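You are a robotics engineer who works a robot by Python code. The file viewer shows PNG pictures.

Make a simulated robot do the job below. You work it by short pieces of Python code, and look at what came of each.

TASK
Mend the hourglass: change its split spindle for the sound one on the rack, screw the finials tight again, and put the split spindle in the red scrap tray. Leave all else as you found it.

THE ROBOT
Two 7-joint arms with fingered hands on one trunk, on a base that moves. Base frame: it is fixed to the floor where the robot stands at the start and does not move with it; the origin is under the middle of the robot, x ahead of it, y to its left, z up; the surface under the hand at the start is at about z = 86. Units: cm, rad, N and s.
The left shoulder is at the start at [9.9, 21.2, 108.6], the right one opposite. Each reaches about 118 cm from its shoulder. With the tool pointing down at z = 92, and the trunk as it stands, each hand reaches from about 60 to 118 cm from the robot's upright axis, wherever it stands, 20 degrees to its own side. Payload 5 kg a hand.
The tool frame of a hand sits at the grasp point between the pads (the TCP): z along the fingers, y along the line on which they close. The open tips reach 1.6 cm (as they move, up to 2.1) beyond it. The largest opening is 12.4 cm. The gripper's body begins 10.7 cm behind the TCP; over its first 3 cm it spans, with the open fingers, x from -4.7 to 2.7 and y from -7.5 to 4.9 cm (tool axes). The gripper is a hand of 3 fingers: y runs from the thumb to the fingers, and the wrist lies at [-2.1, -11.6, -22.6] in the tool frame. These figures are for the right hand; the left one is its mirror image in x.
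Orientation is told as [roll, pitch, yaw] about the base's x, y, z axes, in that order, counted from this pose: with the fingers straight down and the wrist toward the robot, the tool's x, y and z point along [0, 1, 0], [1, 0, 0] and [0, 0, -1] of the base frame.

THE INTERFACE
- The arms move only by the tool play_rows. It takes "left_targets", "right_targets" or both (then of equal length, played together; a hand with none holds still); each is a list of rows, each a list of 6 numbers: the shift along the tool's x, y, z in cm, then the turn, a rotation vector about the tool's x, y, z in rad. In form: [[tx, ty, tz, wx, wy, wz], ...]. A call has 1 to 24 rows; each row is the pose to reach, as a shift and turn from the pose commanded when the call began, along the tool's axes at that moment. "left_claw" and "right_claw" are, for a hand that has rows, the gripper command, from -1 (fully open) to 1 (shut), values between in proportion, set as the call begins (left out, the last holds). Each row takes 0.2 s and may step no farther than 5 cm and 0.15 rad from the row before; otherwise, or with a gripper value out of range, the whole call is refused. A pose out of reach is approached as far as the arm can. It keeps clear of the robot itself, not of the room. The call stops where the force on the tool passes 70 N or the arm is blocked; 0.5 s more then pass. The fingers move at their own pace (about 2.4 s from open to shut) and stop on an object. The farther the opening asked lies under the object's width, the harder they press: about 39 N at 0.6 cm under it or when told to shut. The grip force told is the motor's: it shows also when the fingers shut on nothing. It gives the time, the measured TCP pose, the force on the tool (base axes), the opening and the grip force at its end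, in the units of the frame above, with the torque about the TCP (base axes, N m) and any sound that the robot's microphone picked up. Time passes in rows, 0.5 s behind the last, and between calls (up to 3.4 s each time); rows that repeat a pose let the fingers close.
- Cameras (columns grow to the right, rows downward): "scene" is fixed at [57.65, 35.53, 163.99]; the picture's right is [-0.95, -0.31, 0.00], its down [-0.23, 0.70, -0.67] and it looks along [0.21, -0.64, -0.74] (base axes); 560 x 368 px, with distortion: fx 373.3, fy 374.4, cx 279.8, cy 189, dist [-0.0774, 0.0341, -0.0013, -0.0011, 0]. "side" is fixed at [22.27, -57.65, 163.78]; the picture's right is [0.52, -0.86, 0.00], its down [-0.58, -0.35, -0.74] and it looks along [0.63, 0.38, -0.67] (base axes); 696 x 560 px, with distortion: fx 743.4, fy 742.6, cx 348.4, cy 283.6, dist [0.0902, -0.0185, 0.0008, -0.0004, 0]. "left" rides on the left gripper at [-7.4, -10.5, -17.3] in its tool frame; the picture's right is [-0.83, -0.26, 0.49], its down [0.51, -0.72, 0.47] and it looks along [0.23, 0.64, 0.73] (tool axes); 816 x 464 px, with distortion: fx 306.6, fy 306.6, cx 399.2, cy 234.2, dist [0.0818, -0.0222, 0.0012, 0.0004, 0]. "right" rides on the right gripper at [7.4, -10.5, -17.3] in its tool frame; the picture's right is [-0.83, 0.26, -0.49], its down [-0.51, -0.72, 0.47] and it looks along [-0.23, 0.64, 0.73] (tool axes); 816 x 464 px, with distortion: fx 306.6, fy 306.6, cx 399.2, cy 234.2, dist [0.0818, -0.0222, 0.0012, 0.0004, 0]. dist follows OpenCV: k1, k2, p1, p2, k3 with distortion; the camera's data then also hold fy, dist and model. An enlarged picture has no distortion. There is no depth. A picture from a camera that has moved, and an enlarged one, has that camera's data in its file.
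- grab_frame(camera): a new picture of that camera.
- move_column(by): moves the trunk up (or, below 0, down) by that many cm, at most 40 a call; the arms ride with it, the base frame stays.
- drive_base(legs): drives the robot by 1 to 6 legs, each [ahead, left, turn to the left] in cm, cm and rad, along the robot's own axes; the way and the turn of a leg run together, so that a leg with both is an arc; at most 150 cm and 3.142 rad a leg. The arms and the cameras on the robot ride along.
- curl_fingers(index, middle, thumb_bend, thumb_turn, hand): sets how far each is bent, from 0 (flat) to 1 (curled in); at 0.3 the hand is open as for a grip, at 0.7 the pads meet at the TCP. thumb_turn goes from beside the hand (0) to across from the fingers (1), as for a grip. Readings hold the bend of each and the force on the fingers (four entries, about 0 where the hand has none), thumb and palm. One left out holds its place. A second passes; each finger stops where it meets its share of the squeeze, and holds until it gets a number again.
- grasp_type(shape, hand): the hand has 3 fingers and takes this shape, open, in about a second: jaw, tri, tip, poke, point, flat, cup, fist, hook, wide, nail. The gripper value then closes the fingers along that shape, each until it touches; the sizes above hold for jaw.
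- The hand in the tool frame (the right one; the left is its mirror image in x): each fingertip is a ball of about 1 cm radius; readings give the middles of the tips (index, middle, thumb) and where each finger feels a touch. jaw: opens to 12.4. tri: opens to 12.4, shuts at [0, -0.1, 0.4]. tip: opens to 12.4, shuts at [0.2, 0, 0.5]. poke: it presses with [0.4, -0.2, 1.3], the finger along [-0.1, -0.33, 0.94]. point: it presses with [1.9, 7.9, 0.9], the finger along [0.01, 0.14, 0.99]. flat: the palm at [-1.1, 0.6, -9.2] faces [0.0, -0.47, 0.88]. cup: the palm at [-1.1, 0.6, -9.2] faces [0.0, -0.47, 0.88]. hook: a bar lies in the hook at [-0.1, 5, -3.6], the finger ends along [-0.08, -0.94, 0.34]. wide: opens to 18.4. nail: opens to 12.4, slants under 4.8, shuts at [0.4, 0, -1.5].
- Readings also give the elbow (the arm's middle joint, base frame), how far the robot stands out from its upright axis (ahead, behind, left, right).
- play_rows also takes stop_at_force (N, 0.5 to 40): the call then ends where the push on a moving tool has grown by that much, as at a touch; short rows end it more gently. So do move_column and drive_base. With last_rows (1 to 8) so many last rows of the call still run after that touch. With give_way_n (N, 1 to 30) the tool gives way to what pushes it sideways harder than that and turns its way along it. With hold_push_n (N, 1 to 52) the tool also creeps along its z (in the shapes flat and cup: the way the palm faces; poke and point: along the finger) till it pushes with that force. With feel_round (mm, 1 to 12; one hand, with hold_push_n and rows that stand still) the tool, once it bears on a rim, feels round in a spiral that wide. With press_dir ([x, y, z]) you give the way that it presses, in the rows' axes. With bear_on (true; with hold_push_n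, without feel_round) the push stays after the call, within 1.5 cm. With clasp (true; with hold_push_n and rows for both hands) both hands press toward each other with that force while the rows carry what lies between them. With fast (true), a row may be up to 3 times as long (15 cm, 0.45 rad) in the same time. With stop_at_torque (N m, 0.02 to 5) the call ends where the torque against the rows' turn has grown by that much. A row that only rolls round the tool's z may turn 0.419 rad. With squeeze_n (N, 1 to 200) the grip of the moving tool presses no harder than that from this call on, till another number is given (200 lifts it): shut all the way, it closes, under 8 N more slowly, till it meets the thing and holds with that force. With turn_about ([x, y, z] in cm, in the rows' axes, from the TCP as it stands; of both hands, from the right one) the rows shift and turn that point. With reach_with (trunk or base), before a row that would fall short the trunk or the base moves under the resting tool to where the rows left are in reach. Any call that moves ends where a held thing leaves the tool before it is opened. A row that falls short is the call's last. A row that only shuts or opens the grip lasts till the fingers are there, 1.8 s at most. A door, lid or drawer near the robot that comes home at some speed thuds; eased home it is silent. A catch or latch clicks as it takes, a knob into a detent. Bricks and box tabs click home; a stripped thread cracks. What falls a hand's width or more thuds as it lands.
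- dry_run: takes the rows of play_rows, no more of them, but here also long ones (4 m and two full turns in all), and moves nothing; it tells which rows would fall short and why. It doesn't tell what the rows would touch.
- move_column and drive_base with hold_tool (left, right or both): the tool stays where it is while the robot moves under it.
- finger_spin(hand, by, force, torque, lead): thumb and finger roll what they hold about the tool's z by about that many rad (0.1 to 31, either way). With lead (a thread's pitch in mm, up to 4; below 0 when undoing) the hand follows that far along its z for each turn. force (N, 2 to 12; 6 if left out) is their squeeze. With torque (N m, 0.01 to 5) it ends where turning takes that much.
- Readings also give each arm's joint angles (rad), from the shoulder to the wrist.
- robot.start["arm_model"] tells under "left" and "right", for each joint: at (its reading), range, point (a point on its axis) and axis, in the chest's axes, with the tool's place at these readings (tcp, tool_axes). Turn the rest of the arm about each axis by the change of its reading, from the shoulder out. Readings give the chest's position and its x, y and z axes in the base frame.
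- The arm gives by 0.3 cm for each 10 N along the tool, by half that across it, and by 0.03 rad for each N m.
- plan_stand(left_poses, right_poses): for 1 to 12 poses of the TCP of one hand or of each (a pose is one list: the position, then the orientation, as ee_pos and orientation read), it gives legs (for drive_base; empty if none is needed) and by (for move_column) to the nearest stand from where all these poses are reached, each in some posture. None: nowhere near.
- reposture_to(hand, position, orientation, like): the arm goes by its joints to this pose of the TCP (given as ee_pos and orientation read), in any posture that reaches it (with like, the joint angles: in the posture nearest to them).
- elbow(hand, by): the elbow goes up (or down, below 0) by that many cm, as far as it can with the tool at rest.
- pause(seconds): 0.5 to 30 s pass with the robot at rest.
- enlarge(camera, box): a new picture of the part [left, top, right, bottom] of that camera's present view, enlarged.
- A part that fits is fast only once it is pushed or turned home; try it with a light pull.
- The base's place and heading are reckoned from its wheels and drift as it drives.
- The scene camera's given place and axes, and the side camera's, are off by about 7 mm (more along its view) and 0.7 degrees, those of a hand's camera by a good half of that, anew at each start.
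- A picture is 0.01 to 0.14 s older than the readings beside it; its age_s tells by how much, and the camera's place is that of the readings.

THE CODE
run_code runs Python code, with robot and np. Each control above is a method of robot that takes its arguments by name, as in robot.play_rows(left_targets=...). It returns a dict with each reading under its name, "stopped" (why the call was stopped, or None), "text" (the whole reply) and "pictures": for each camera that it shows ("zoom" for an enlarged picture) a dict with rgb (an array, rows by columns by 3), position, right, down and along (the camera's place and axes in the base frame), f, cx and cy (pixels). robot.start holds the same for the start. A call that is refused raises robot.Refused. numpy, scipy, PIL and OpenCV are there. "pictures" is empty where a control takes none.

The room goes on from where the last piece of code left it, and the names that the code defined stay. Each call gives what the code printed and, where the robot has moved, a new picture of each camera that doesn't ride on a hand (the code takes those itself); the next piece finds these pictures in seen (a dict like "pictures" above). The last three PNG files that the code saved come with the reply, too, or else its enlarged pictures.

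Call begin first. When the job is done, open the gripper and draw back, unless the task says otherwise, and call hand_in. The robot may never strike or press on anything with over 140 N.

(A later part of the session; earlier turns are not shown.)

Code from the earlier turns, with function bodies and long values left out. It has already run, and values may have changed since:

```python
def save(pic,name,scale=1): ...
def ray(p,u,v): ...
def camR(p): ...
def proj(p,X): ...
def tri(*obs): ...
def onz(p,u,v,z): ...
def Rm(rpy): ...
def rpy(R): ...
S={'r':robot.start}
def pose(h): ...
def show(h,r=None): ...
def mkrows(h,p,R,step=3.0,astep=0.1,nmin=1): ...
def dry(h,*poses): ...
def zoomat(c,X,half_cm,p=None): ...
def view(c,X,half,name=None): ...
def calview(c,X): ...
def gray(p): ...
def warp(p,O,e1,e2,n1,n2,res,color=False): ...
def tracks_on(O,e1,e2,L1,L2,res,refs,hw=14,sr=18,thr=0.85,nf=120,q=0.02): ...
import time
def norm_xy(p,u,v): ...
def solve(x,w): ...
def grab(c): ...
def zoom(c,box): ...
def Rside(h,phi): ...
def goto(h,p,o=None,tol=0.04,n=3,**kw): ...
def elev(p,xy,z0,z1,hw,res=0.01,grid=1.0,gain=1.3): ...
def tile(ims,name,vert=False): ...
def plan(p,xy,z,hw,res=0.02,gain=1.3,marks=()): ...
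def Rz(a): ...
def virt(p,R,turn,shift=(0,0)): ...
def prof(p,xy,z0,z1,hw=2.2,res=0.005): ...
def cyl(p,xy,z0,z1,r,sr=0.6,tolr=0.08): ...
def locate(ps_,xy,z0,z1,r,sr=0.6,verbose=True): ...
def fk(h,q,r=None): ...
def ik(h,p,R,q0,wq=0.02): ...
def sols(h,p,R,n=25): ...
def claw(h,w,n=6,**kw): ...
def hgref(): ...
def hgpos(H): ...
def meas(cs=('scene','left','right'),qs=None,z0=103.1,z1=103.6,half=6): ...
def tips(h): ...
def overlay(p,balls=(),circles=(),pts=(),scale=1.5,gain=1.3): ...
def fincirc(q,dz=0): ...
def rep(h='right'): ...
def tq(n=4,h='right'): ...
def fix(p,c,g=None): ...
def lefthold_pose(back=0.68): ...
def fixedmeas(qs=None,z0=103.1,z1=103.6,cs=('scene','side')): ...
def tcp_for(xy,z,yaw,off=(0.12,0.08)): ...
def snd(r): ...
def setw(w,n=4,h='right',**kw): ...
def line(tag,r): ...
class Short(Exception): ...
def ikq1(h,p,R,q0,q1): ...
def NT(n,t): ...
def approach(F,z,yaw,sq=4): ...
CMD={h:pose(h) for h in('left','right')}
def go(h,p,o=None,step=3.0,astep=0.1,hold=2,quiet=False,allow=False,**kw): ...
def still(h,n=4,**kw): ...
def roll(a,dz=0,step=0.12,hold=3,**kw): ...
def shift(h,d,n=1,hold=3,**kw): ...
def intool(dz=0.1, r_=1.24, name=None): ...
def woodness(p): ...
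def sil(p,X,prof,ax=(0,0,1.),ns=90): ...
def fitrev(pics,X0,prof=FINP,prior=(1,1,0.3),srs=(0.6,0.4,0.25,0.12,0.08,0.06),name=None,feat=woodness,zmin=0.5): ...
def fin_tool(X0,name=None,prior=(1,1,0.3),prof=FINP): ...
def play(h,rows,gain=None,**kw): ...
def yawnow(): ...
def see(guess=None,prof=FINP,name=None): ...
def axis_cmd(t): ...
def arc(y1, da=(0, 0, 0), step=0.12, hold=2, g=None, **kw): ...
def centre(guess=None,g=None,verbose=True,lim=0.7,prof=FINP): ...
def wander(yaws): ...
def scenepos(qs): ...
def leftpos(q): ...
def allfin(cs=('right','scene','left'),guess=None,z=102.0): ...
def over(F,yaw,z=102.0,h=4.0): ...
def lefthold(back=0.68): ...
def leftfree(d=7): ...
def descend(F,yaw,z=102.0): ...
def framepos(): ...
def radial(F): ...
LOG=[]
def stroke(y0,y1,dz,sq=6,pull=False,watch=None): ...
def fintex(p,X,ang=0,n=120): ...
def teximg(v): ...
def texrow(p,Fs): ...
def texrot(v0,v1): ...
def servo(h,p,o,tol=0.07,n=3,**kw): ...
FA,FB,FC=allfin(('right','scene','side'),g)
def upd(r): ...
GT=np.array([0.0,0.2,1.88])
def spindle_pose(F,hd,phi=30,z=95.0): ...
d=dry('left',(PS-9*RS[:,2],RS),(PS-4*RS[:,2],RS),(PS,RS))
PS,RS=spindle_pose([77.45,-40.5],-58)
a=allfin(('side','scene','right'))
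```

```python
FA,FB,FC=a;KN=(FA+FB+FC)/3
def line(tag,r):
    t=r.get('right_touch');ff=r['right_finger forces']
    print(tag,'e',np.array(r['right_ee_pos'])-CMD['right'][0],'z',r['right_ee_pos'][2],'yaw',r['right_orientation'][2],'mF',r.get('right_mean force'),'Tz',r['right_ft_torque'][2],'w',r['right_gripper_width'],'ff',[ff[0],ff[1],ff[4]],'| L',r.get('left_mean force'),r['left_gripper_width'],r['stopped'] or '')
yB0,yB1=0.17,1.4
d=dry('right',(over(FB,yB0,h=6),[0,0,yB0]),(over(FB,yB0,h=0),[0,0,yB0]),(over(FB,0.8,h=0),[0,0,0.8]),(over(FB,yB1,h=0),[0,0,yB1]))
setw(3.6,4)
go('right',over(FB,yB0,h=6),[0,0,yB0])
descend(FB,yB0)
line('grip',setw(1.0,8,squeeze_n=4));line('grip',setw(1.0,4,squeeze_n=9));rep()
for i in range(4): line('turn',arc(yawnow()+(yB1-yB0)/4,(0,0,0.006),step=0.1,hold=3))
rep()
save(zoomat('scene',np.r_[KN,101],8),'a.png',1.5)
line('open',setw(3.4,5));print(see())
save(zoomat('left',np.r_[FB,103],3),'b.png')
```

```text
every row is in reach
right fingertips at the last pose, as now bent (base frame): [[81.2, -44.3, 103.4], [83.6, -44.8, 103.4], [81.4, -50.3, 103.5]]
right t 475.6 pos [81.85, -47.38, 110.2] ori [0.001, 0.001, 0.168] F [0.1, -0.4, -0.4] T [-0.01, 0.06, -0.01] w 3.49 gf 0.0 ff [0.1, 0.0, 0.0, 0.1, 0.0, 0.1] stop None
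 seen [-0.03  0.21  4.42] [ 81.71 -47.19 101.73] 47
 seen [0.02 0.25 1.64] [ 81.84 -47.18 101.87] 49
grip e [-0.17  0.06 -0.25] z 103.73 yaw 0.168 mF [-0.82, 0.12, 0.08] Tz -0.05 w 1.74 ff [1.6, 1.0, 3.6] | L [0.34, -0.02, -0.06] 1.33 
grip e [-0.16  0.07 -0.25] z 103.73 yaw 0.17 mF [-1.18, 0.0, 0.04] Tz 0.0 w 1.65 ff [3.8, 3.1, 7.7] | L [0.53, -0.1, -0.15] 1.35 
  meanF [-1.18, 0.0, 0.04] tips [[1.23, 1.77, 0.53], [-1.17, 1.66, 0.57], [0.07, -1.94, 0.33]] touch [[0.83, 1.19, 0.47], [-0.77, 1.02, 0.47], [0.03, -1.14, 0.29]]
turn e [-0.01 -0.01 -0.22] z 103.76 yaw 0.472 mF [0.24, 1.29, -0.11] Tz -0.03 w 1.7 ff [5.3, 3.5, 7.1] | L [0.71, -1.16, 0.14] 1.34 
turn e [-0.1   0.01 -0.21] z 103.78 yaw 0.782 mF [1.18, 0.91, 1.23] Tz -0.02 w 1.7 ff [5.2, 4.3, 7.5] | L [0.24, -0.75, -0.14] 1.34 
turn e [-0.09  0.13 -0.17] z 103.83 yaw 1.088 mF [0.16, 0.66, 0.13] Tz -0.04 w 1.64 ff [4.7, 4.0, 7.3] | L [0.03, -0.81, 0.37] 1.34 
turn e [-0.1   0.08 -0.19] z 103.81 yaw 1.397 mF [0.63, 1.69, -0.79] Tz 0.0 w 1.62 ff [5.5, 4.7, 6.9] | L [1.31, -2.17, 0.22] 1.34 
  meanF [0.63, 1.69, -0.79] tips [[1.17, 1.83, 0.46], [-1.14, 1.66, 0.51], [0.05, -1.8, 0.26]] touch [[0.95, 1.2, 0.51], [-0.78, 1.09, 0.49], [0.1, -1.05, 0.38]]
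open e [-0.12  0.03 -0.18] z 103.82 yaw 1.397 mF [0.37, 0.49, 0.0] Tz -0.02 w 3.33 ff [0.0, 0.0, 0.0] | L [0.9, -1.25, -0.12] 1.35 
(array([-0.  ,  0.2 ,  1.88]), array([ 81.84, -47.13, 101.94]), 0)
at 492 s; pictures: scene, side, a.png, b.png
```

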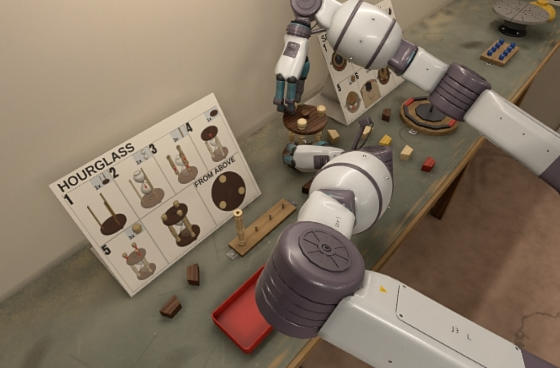

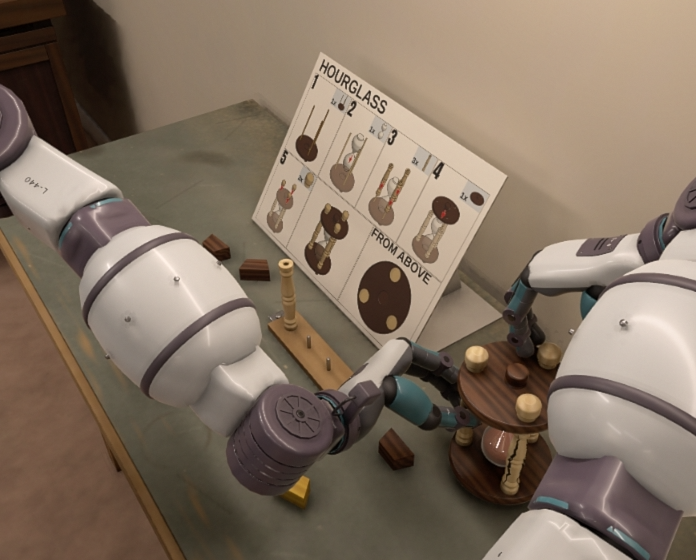

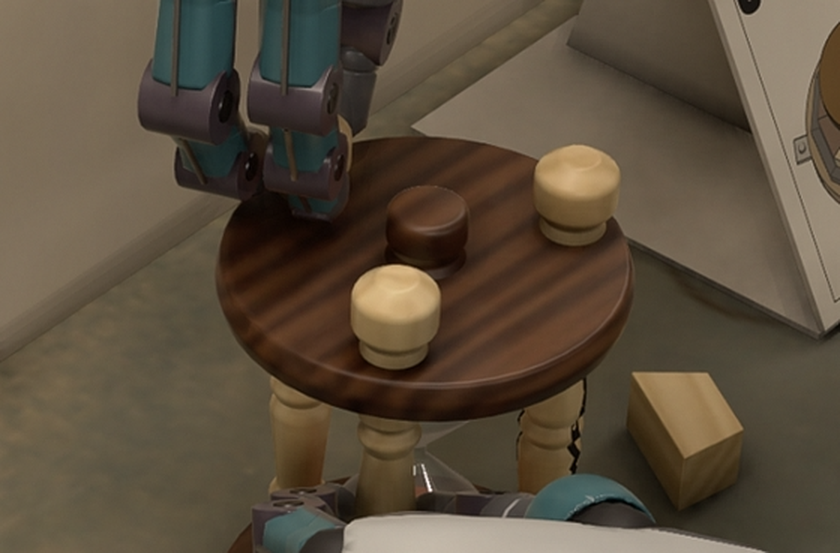

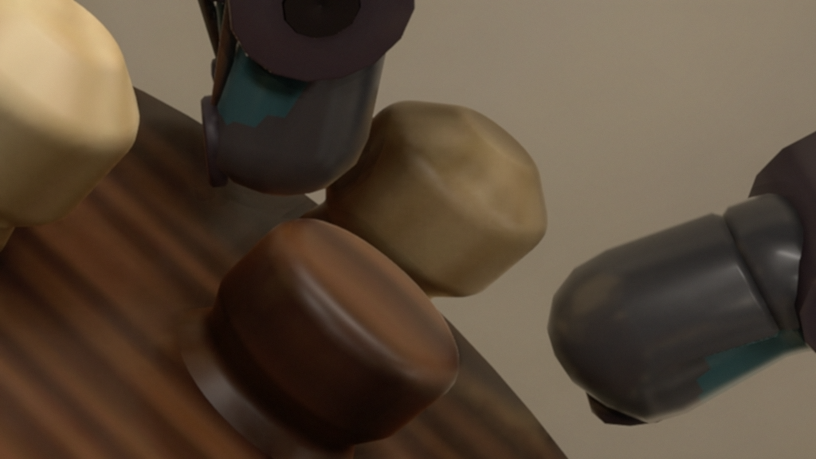

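```python
def guard(r,tag):
    F=r.get('right_mean force') or r['right_wrist_force']
    e=np.array(r['right_ee_pos'])-CMD['right'][0]
    if r['bad'] or np.linalg.norm(F)>6 or np.abs(e).max()>0.55:
        line(tag,r);raise Short(tag)
def stroke(y0,y1,dz,sq=8,pull=True):
    t,X=centre(verbose=False)
    r=setw(1.0,7,squeeze_n=sq);F0=r['right_mean force'];guard(r,'grip');ff=r['right_finger forces']
    if min(ff[0],ff[1],ff[4])<0.8: line('weak',r)
    r=arc(y1,(0,0,dz),hold=4);F1=r.get('right_mean force');tz=r['right_ft_torque'][2];guard(r,'turn')
    s='X %s F0 %s F1 %s tz %.2f L %s'%(X,F0,F1,tz,r['left_gripper_width'])
    if pull:
        up=0
        for k in range(3):
            r=shift('right',[0,0,0.13],hold=5);up+=0.13;s+=' pull %.1f'%r['right_mean force'][2]
            if r['right_mean force'][2]<-0.9: break
        else:
            print(s,'FREE?');return 'free'
        shift('right',[0,0,-up],hold=1)
    setw(3.4,4);arc(y0);print(s);LOG.append(X)
arc(yB0)
LOG=[]
for i in range(6):
    if stroke(yB0,yB1,0.025)=='free': break
print(see(name='c.png'))
save(zoomat('left',np.r_[FB,103],3),'b.png');save(zoomat('scene',np.r_[KN,102],6),'a.png',1.5)
```

```text
X [ 81.82 -47.05 101.96] F0 [0.51, 0.2, 0.1] F1 [-0.31, 1.63, -1.11] tz -0.01 L 1.35 pull -3.5
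X [ 81.76 -47.01 101.94] F0 [0.89, 0.01, 0.21] F1 [0.96, -0.95, 0.15] tz -0.05 L 1.27 pull -2.5
X [ 81.86 -46.91 102.05] F0 [1.05, 0.46, 0.04] F1 [0.81, 1.2, 1.04] tz -0.03 L 1.22 pull -1.9
X [ 81.86 -47.14 102.01] F0 [1.0, -0.2, 0.56] F1 [0.31, 1.4, -0.73] tz -0.05 L 1.22 pull -2.6
X [ 81.79 -47.23 102.13] F0 [0.78, 0.35, 0.21] F1 [-0.44, 1.17, 0.46] tz -0.02 L 1.16 pull -2.6
X [ 81.69 -47.22 102.04] F0 [-0.55, 0.36, 0.14] F1 [-0.19, 0.9, 0.02] tz -0.02 L 1.32 pull -2.5
(array([-0.12,  0.26,  1.96]), array([ 81.64, -47.24, 102.05]), 55)
at 572 s; pictures: scene, side, c.png, b.png, a.png
```

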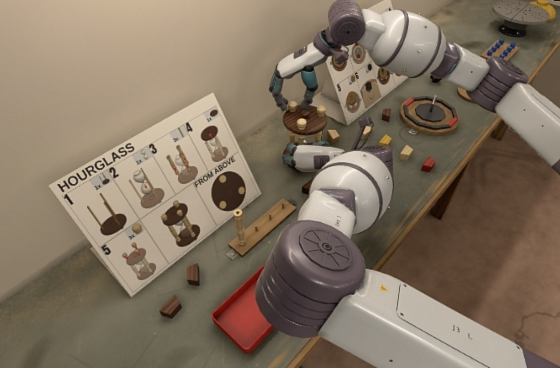

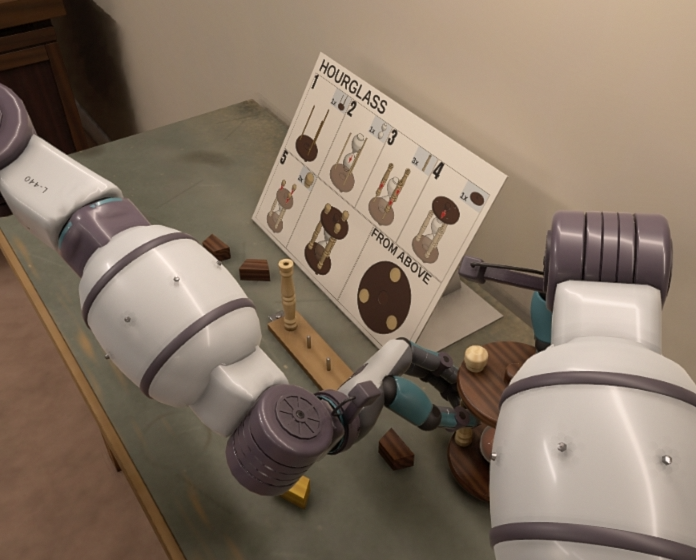

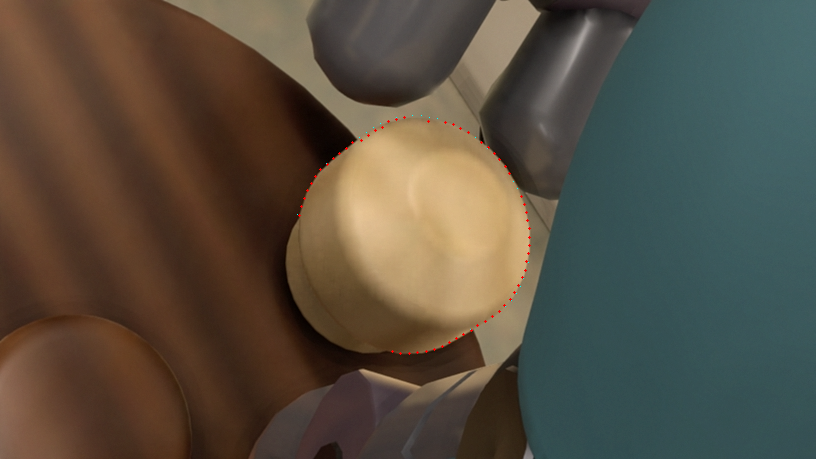

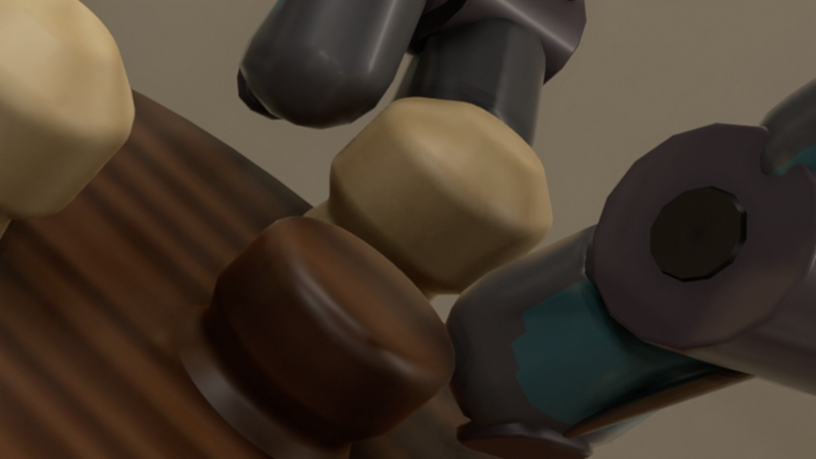

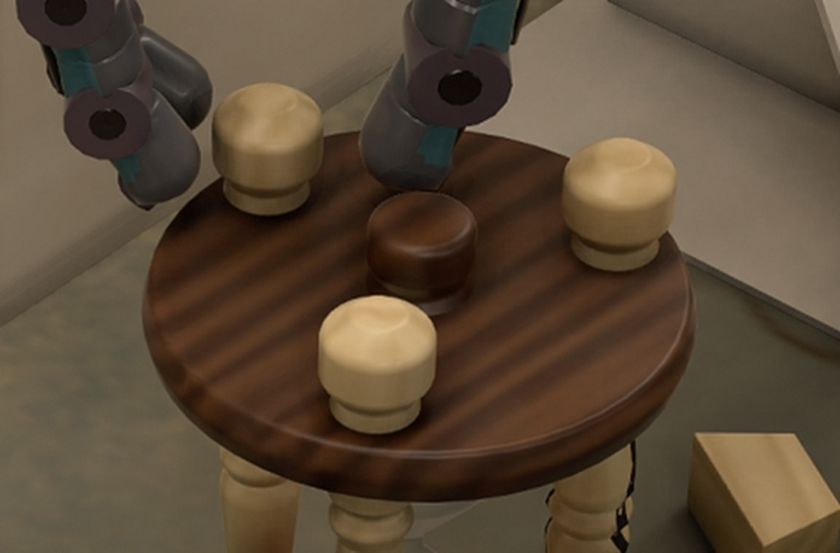

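```python
NB=7
t0=time.time()
for i in range(12):
    NB+=1
    if stroke(yB0,yB1,0.02)=='free': break
print(NB,time.time()-t0)
save(zoomat('left',np.r_[FB,103],3),'b.png');save(zoomat('scene',np.r_[KN,102],6),'a.png',1.5)
```

```text
X [ 81.64 -47.25 102.04] F0 [0.48, 0.4, 0.14] F1 [0.66, 1.84, 0.02] tz 0.04 L 1.39 pull -2.3
X [ 81.63 -47.41 102.19] F0 [-0.04, 0.18, 0.04] F1 [1.63, -0.92, 2.9] tz -0.05 L 1.23 pull 0.2 pull -1.7
X [ 81.64 -47.28 102.1 ] F0 [0.64, -0.59, 0.2] F1 [1.08, -0.06, 0.55] tz -0.04 L 1.22 pull -1.7
X [ 81.32 -47.2  102.04] F0 [0.57, -0.08, 0.2] F1 [0.77, -0.03, 0.64] tz -0.02 L 1.3 pull -1.4
X [ 81.58 -47.3  102.14] F0 [0.92, 0.44, 0.08] F1 [1.23, 0.37, 0.49] tz -0.01 L 1.31 pull -2.9
X [ 81.44 -47.35 102.04] F0 [0.33, -0.09, 0.3] F1 [0.29, 0.41, -0.31] tz -0.04 L 1.2 pull -0.5 pull -3.8
X [ 81.45 -47.33 102.21] F0 [0.82, 0.11, 0.32] F1 [-0.11, 0.42, 0.18] tz -0.04 L 1.24 pull -1.5
X [ 81.38 -47.35 102.19] F0 [1.06, 0.63, 0.25] F1 [0.43, 1.23, 0.46] tz -0.04 L 1.22 pull 0.2 pull -3.0
X [ 81.31 -47.52 102.13] F0 [-0.45, 0.26, 0.18] F1 [1.22, 0.9, 1.14] tz -0.02 L 1.25 pull -1.2
X [ 81.22 -47.35 102.23] F0 [0.3, 0.14, 0.15] F1 [1.53, -1.57, 3.2] tz -0.02 L 1.22 pull 1.9 pull -1.2
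X [ 81.1  -47.54 102.23] F0 [1.22, 0.57, 0.3] F1 [0.29, -0.67, 2.15] tz -0.02 L 1.22 pull -0.3 pull -1.6
X [ 81.06 -47.49 102.35] F0 [-0.57, 0.35, 0.06] F1 [0.03, 1.51, -0.09] tz -0.01 L 1.28 pull -0.4 pull -3.3
19 636.9206268787384
at 735 s; pictures: scene, side, b.png, a.png
```

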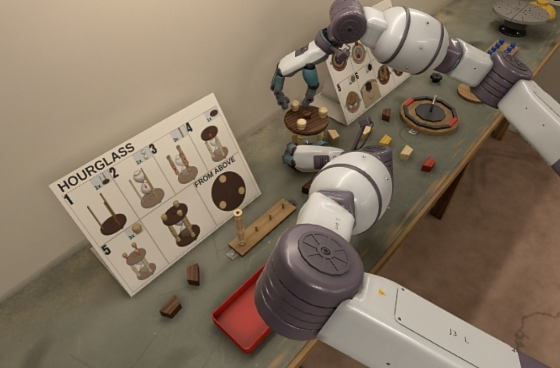

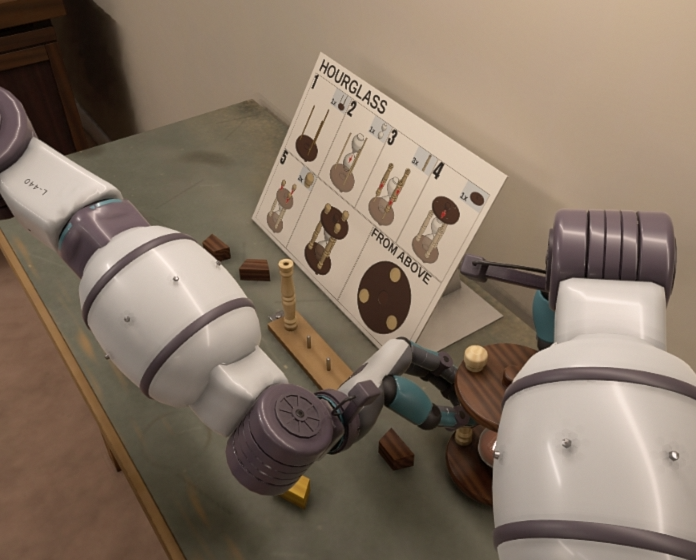

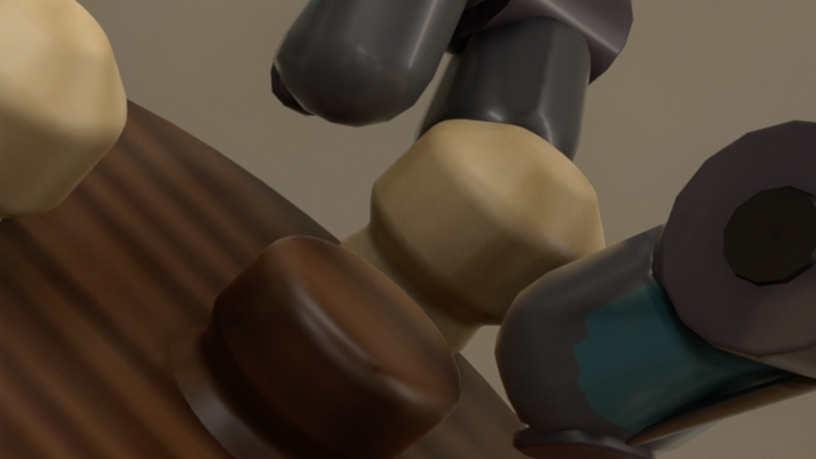

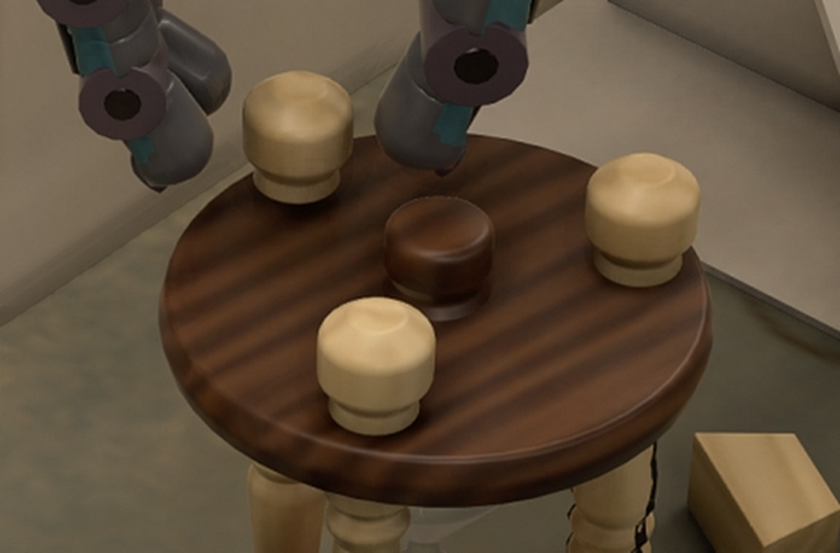

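```python
def T(f,*a,**k):
    t=time.time();c=S['r']['clock'];r=f(*a,**k);print(getattr(f,'__name__',''),round(time.time()-t,1),'sim',round(S['r']['clock']-c,1), list(r['pictures'].keys()) if isinstance(r,dict) and 'pictures' in r else '');return r
T(grab,'right');T(see);T(centre);T(setw,1.0,7,squeeze_n=8);line('g',S['r'])
T(arc,yB1,(0.15,0.1,0.03),step=0.145,hold=2);line('t',S['r'])
T(shift,'right',[0,0,0.22],hold=4);line('p',S['r'])
NB+=1
```

```text
grab 2.1 sim 0.0 
see 3.3 sim 0.0 
 seen [-0.07 -0.16  2.02] [ 81.08 -47.52 102.24] 51
centre 6.5 sim 0.7 
setw 7.4 sim 2.2 []
g e [-0.15  0.06 -0.08] z 104.11 yaw 0.166 mF [0.94, 0.22, -0.14] Tz -0.02 w 1.76 ff [4.2, 1.6, 3.9] | L [-0.65, -0.54, 0.0] 1.22 
arc 9.4 sim 2.7 []
t e [-0.17 -0.12 -0.07] z 104.15 yaw 1.398 mF [-0.54, 0.66, -0.12] Tz -0.01 w 1.61 ff [3.4, 1.6, 4.3] | L [0.23, -1.15, 0.23] 1.22 
shift 4.2 sim 1.2 []
p e [-0.21 -0.08 -0.04] z 104.4 yaw 1.398 mF [-0.78, 1.2, -0.39] Tz 0.05 w 1.57 ff [4.2, 1.4, 4.1] | L [0.65, -1.05, -0.15] 1.22
at 741 s; pictures: scene, side, 1007_zoom.png, 1009_zoom.png
```

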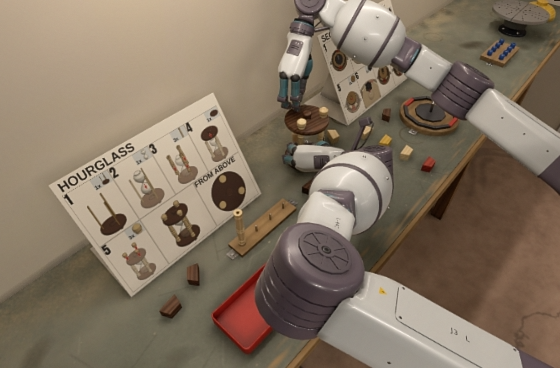

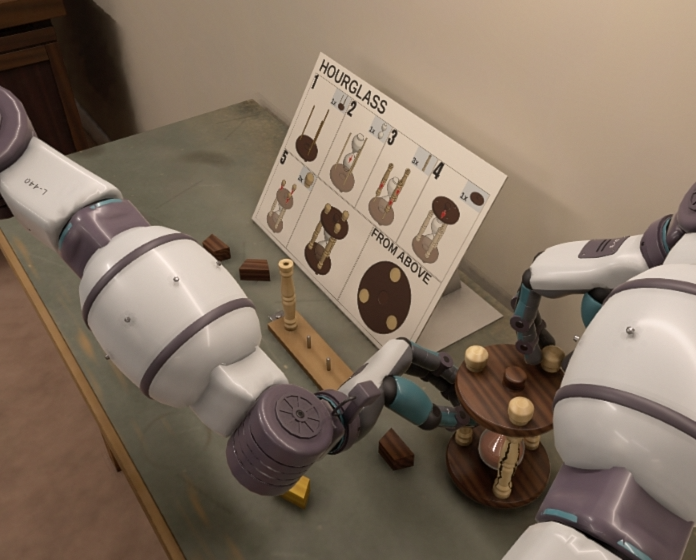

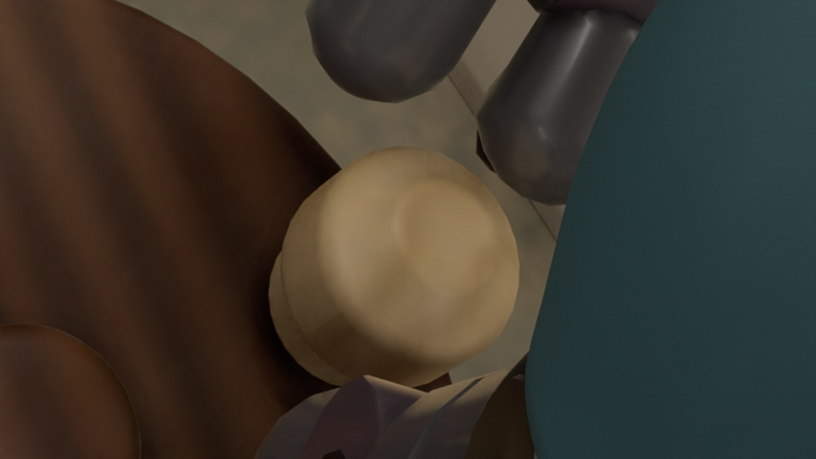

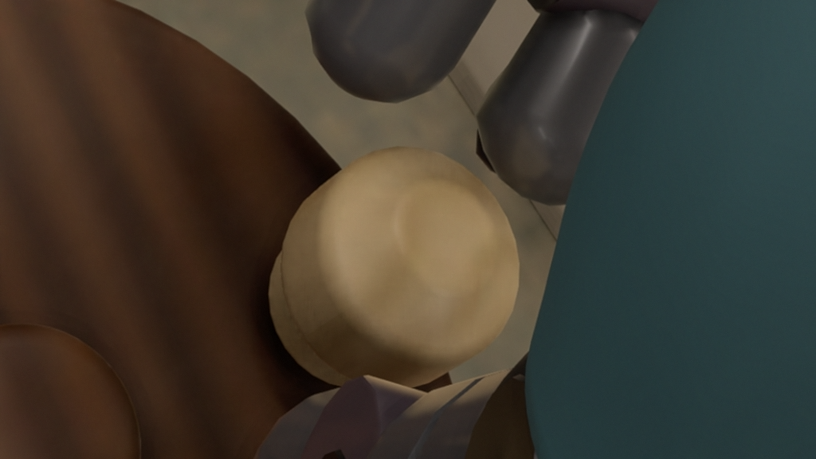

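```python
for k in range(3):
    r=shift('right',[0,0,0.15],hold=4);line('p',r)
    if r['right_mean force'][2]<-1.0: break
save(zoomat('side',np.r_[FB,103],3),'a.png');save(zoomat('left',np.r_[FB,103],3),'b.png');save(zoomat('scene',np.r_[FB,103],3),'c.png',1.3)
```

```text
p e [-0.16 -0.   -0.17] z 104.42 yaw 1.398 mF [-0.65, 0.55, -0.81] Tz -0.01 w 1.57 ff [4.1, 1.5, 4.2] | L [0.29, -0.95, -0.06] 1.23 
p e [-0.15 -0.06 -0.21] z 104.53 yaw 1.398 mF [-0.1, 0.48, -0.02] Tz 0.0 w 1.57 ff [4.5, 1.3, 4.7] | L [0.21, -0.72, 0.11] 1.23 
p e [-0.05 -0.09 -0.16] z 104.73 yaw 1.398 mF [0.16, -0.37, -0.1] Tz 0.02 w 1.55 ff [4.7, 1.6, 4.8] | L [0.42, -0.17, 0.01] 1.23
at 745 s; pictures: scene, side, a.png, b.png, c.png
```

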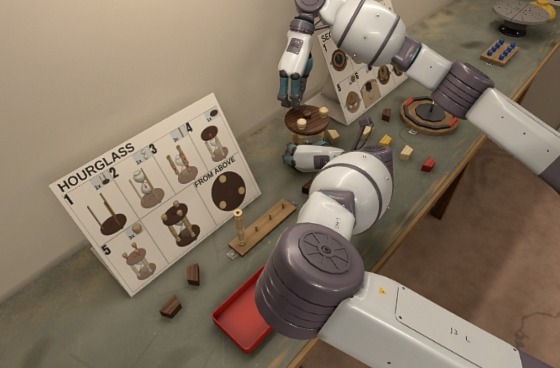

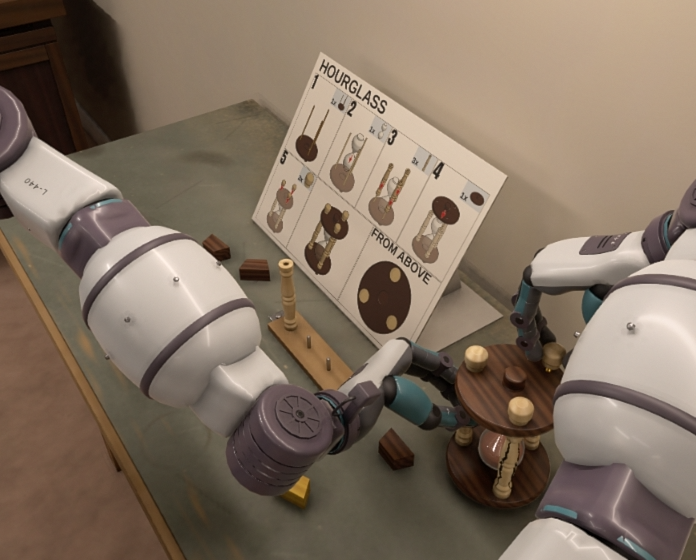

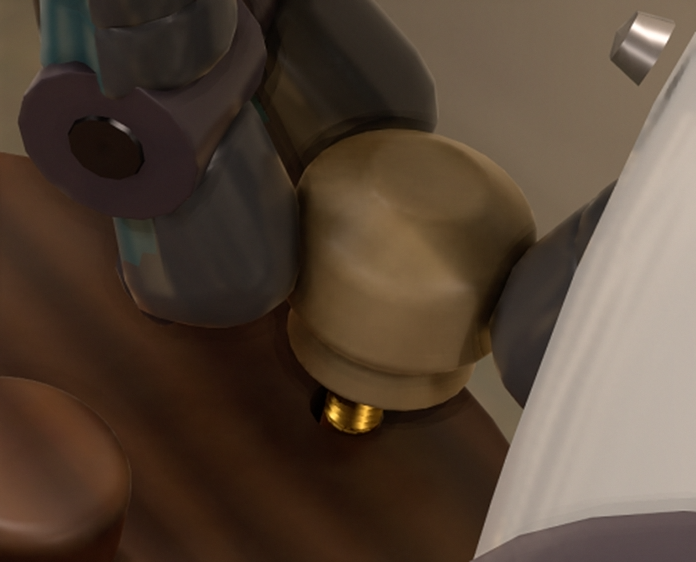

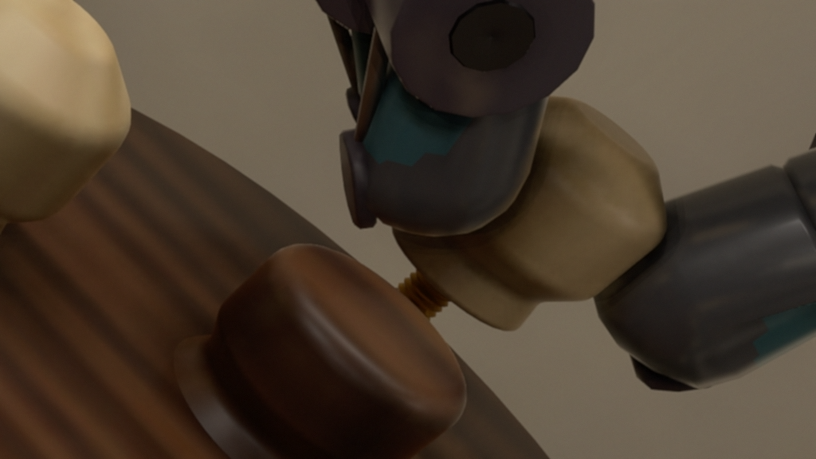

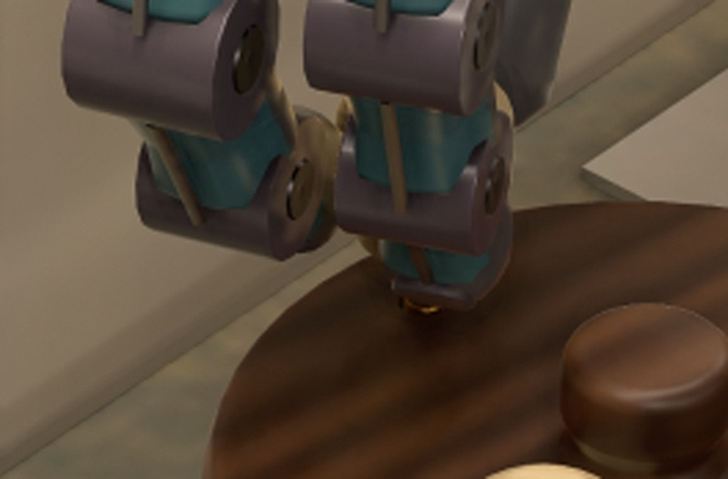

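```python
line('p',shift('right',[0,0,1.5],n=3,hold=2))
line('sq',setw(1.0,3,squeeze_n=8))
shift('right',[0,0,3.0],n=3,hold=2)
rodB=np.array([81.25,-47.45])
zz=[zoomat(c,np.r_[rodB,102.5],2.2) for c in('side','left','scene')]
tile([elev(p,rodB,101,104,1.5,0.007,0.5) for p in zz],'a.png')
PARK=[NT(62,-23),NT(62,-16),NT(62,-9)]
d=dry('right',([74,-54,113],[0,0,0.7]),([58,-56,110],[0,0,0.3]),(np.r_[PARK[0],100],[0,0,0.1]),(np.r_[PARK[0],88],[0,0,0.1]),(np.r_[PARK[1],95],[0,0,0.1]),(np.r_[PARK[1],88],[0,0,0.1]))
```

```text
p e [-0.24 -0.04  0.03] z 106.42 yaw 1.398 mF [0.02, 0.25, 0.21] Tz -0.01 w 1.7 ff [4.4, 2.0, 4.9] | L [-0.49, -0.25, 0.03] 1.23 
sq e [-0.25 -0.05  0.03] z 106.42 yaw 1.398 mF [0.27, -0.11, -0.13] Tz 0.02 w 1.71 ff [4.4, 2.0, 4.8] | L [-0.16, -0.32, -0.28] 1.23 
every row is in reach
right fingertips at the last pose, as now bent (base frame): [[51.4, -39.1, 87.7], [51.5, -41.6, 87.7], [47.8, -40.8, 87.9]]
at 748 s; pictures: scene, side, a.png
```

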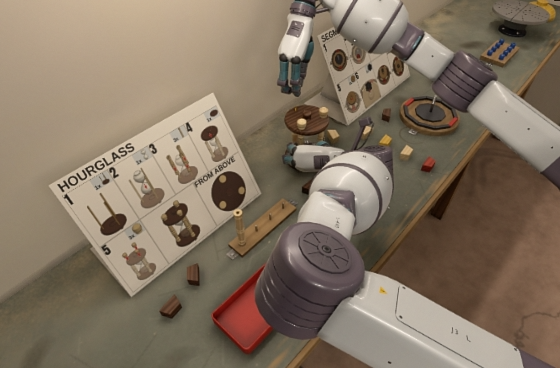

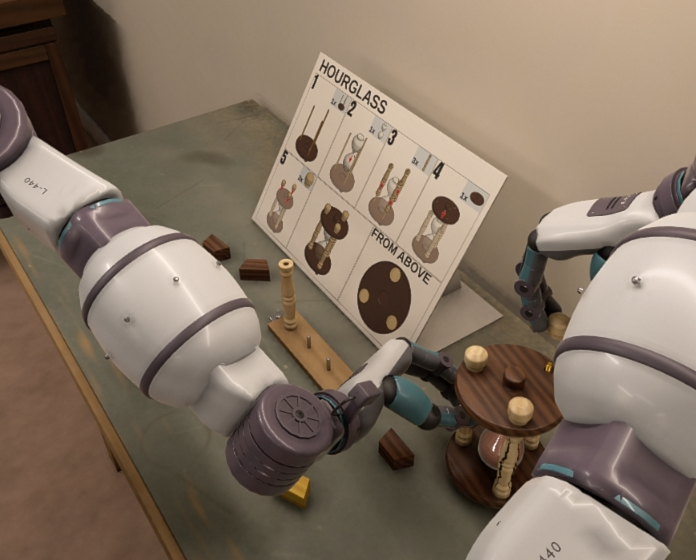

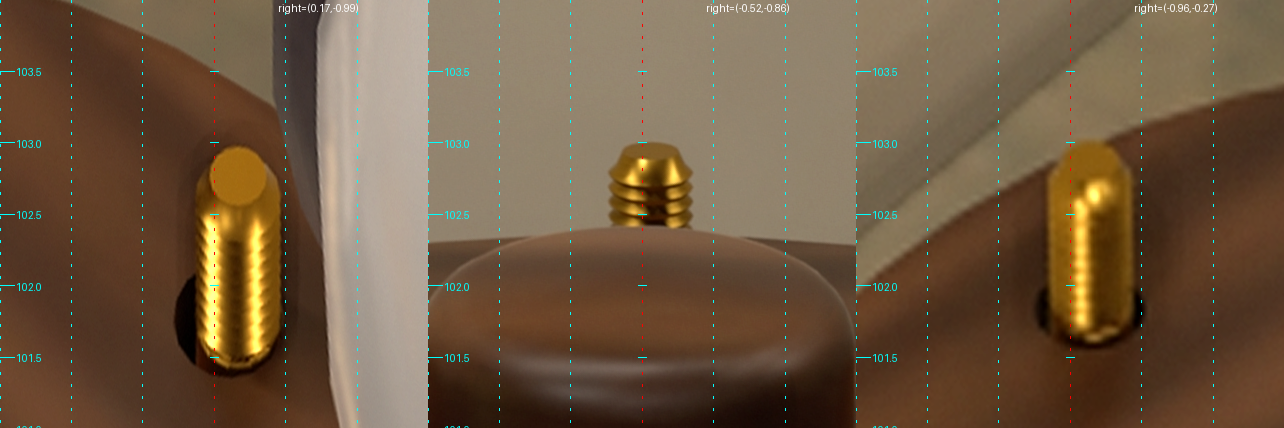

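```python
def park(P_,yaw=0.1):
    R=Rm([0,0,yaw]);tgt=np.r_[P_,86.05]-R@GT
    go('right',tgt+[0,0,8],R);go('right',tgt+[0,0,1.0],R,step=1.5)
    for i in range(10):
        r=shift('right',[0,0,-0.3 if i<2 else -0.12],hold=3);F=r['right_mean force'][2]
        if F>0.9: break
    line('set',r)
    line('open',setw(3.4,6));t,X,n=see(name='b.png');print(t,X,n)
    shift('right',[0,0,6],n=4,hold=1);return X
go('right',[74,-54,113],[0,0,0.7]);go('right',[58,-56,110],[0,0,0.3])
PKB=park(PARK[0])
show('left')
```

```text
right t 750.1 pos [73.78, -54.05, 112.94] ori [0.003, 0.002, 0.699] F [-0.2, -0.2, 0.4] T [-0.01, -0.05, -0.01] w 1.47 gf 5.8 ff [4.0, 1.4, 0.0, 0.0, 4.8, 0.0] stop None
right t 752.1 pos [57.72, -55.95, 109.91] ori [-0.001, -0.003, 0.302] F [0.4, 0.6, -0.5] T [0.04, 0.04, 0.01] w 1.7 gf 5.4 ff [4.7, 1.2, 0.0, 0.1, 4.9, 0.1] stop None
right t 754.3 pos [46.73, -46.65, 96.1] ori [0.004, 0.005, 0.099] F [0.1, 0.1, -0.3] T [-0.03, -0.02, -0.01] w 1.58 gf 5.7 ff [4.0, 1.5, 0.0, 0.0, 4.6, 0.0] stop None
right t 756.0 pos [46.55, -46.83, 88.96] ori [-0.003, 0.003, 0.098] F [1.3, -0.2, 0.2] T [0.0, -0.01, 0.01] w 1.51 gf 5.7 ff [4.1, 1.6, 0.2, 0.0, 4.8, 0.0] stop None
set e [-0.11  0.06 -0.07] z 87.79 yaw 0.098 mF [-0.5, 0.02, 1.87] Tz -0.01 w 1.78 ff [4.7, 1.6, 5.9] | L [0.2, -0.16, -0.02] 1.23 
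open e [-0.1   0.05 -0.1 ] z 87.76 yaw 0.098 mF [0.1, 0.07, 0.47] Tz 0.01 w 3.39 ff [0.0, 0.0, 0.1] | L [-0.04, -0.01, 0.0] 1.23 
[-0.13  0.2   1.59] [ 46.75 -46.78  86.17] 66
left t 765.4 pos [77.13, -40.21, 94.95] ori [-1.042, -0.002, 0.555] F [0.5, 0.3, 0.2] T [0.07, -0.01, -0.01] w 1.23 gf 13.6 ff [7.3, 7.3, 0.0, 0.1, 13.5, 0.0] stop None
at 765 s; pictures: scene, side, b.png
```

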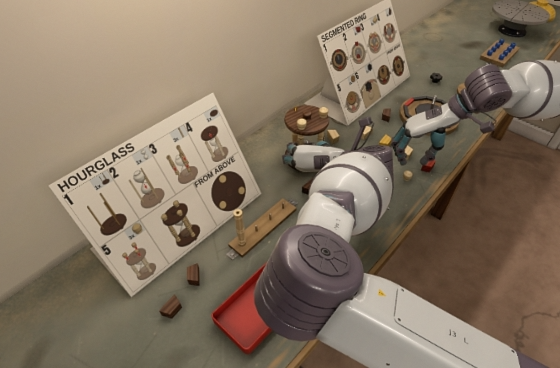

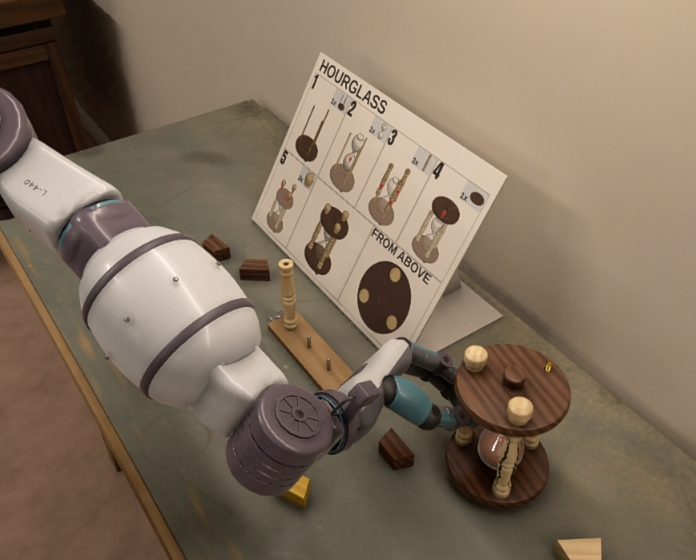

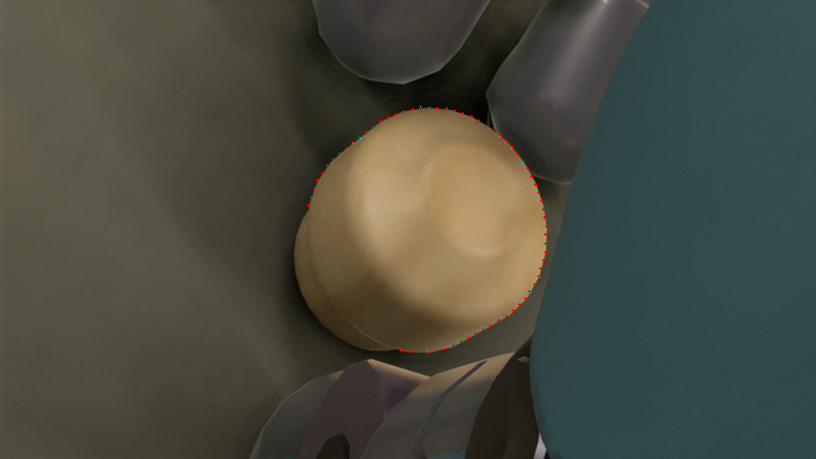

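```python
go('right',[50,-54,106],[0,0,0.1]);go('right',[64,-58,114],[0,0,0.3])
psd=grab('side')
def twofin(gs,cs=('right','scene','side'),zs_=(102.0,102.0)):
    out=[]
    for q,z in zip(gs,zs_):
        X,n=fitrev([zoomat(c,np.r_[q,z+1.3],3) for c in cs],np.r_[q,z]);print(X,n);out.append(X[:2])
    return out
FA,FC=twofin([onz(psd,476,354,104.2)[:2],onz(psd,520,405,104.2)[:2]])
def third(A,C):
    d=A-C;return (A+C)/2+np.array([d[1],-d[0]])*np.sqrt(3)/2
FB=third(FA,FC);KN=(FA+FB+FC)/3;print(FB,KN,np.degrees([radial(F) for F in (FA,FB,FC)]))
kd=radial(FC)+np.pi;yC1=kd-1.0;yC0=kd-2.45;print(yC0,yC1)
d=dry('right',(over(FC,yC1,h=7),[0,0,yC1]),(over(FC,yC1,h=0),[0,0,yC1]),*[(over(FC,y,h=0),[0,0,y]) for y in (-0.9,-1.2,-1.5,-1.7,-1.95)])
```

```text
right t 767.1 pos [49.61, -53.75, 105.74] ori [-0.001, 0.002, 0.098] F [-0.4, -0.2, 0.4] T [-0.03, 0.0, 0.02] w 3.39 gf 0.0 ff [0.1, 0.0, 0.0, 0.0, 0.1, 0.1] stop None
right t 769.0 pos [63.9, -58.2, 114.07] ori [0.001, -0.002, 0.3] F [-0.6, 0.6, 0.1] T [-0.04, -0.03, 0.01] w 3.39 gf 0.1 ff [0.1, 0.1, 0.1, 0.0, 0.0, 0.1] stop None
[ 77.48 -40.64 101.88] 97
[ 73.16 -47.3  101.83] 87
[ 81.09 -47.71] [ 77.24 -45.22] [  87.05  -32.95 -152.95]
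-1.9778266377947848 -0.5278266377947847
every row is in reach
right fingertips at the last pose, as now bent (base frame): [[73.5, -50.0, 103.3], [71.1, -49.0, 103.3], [74.3, -44.4, 103.4]]
at 769 s; pictures: scene, side, 1061_zoom.png, 1063_zoom.png, 1065_zoom.png
```

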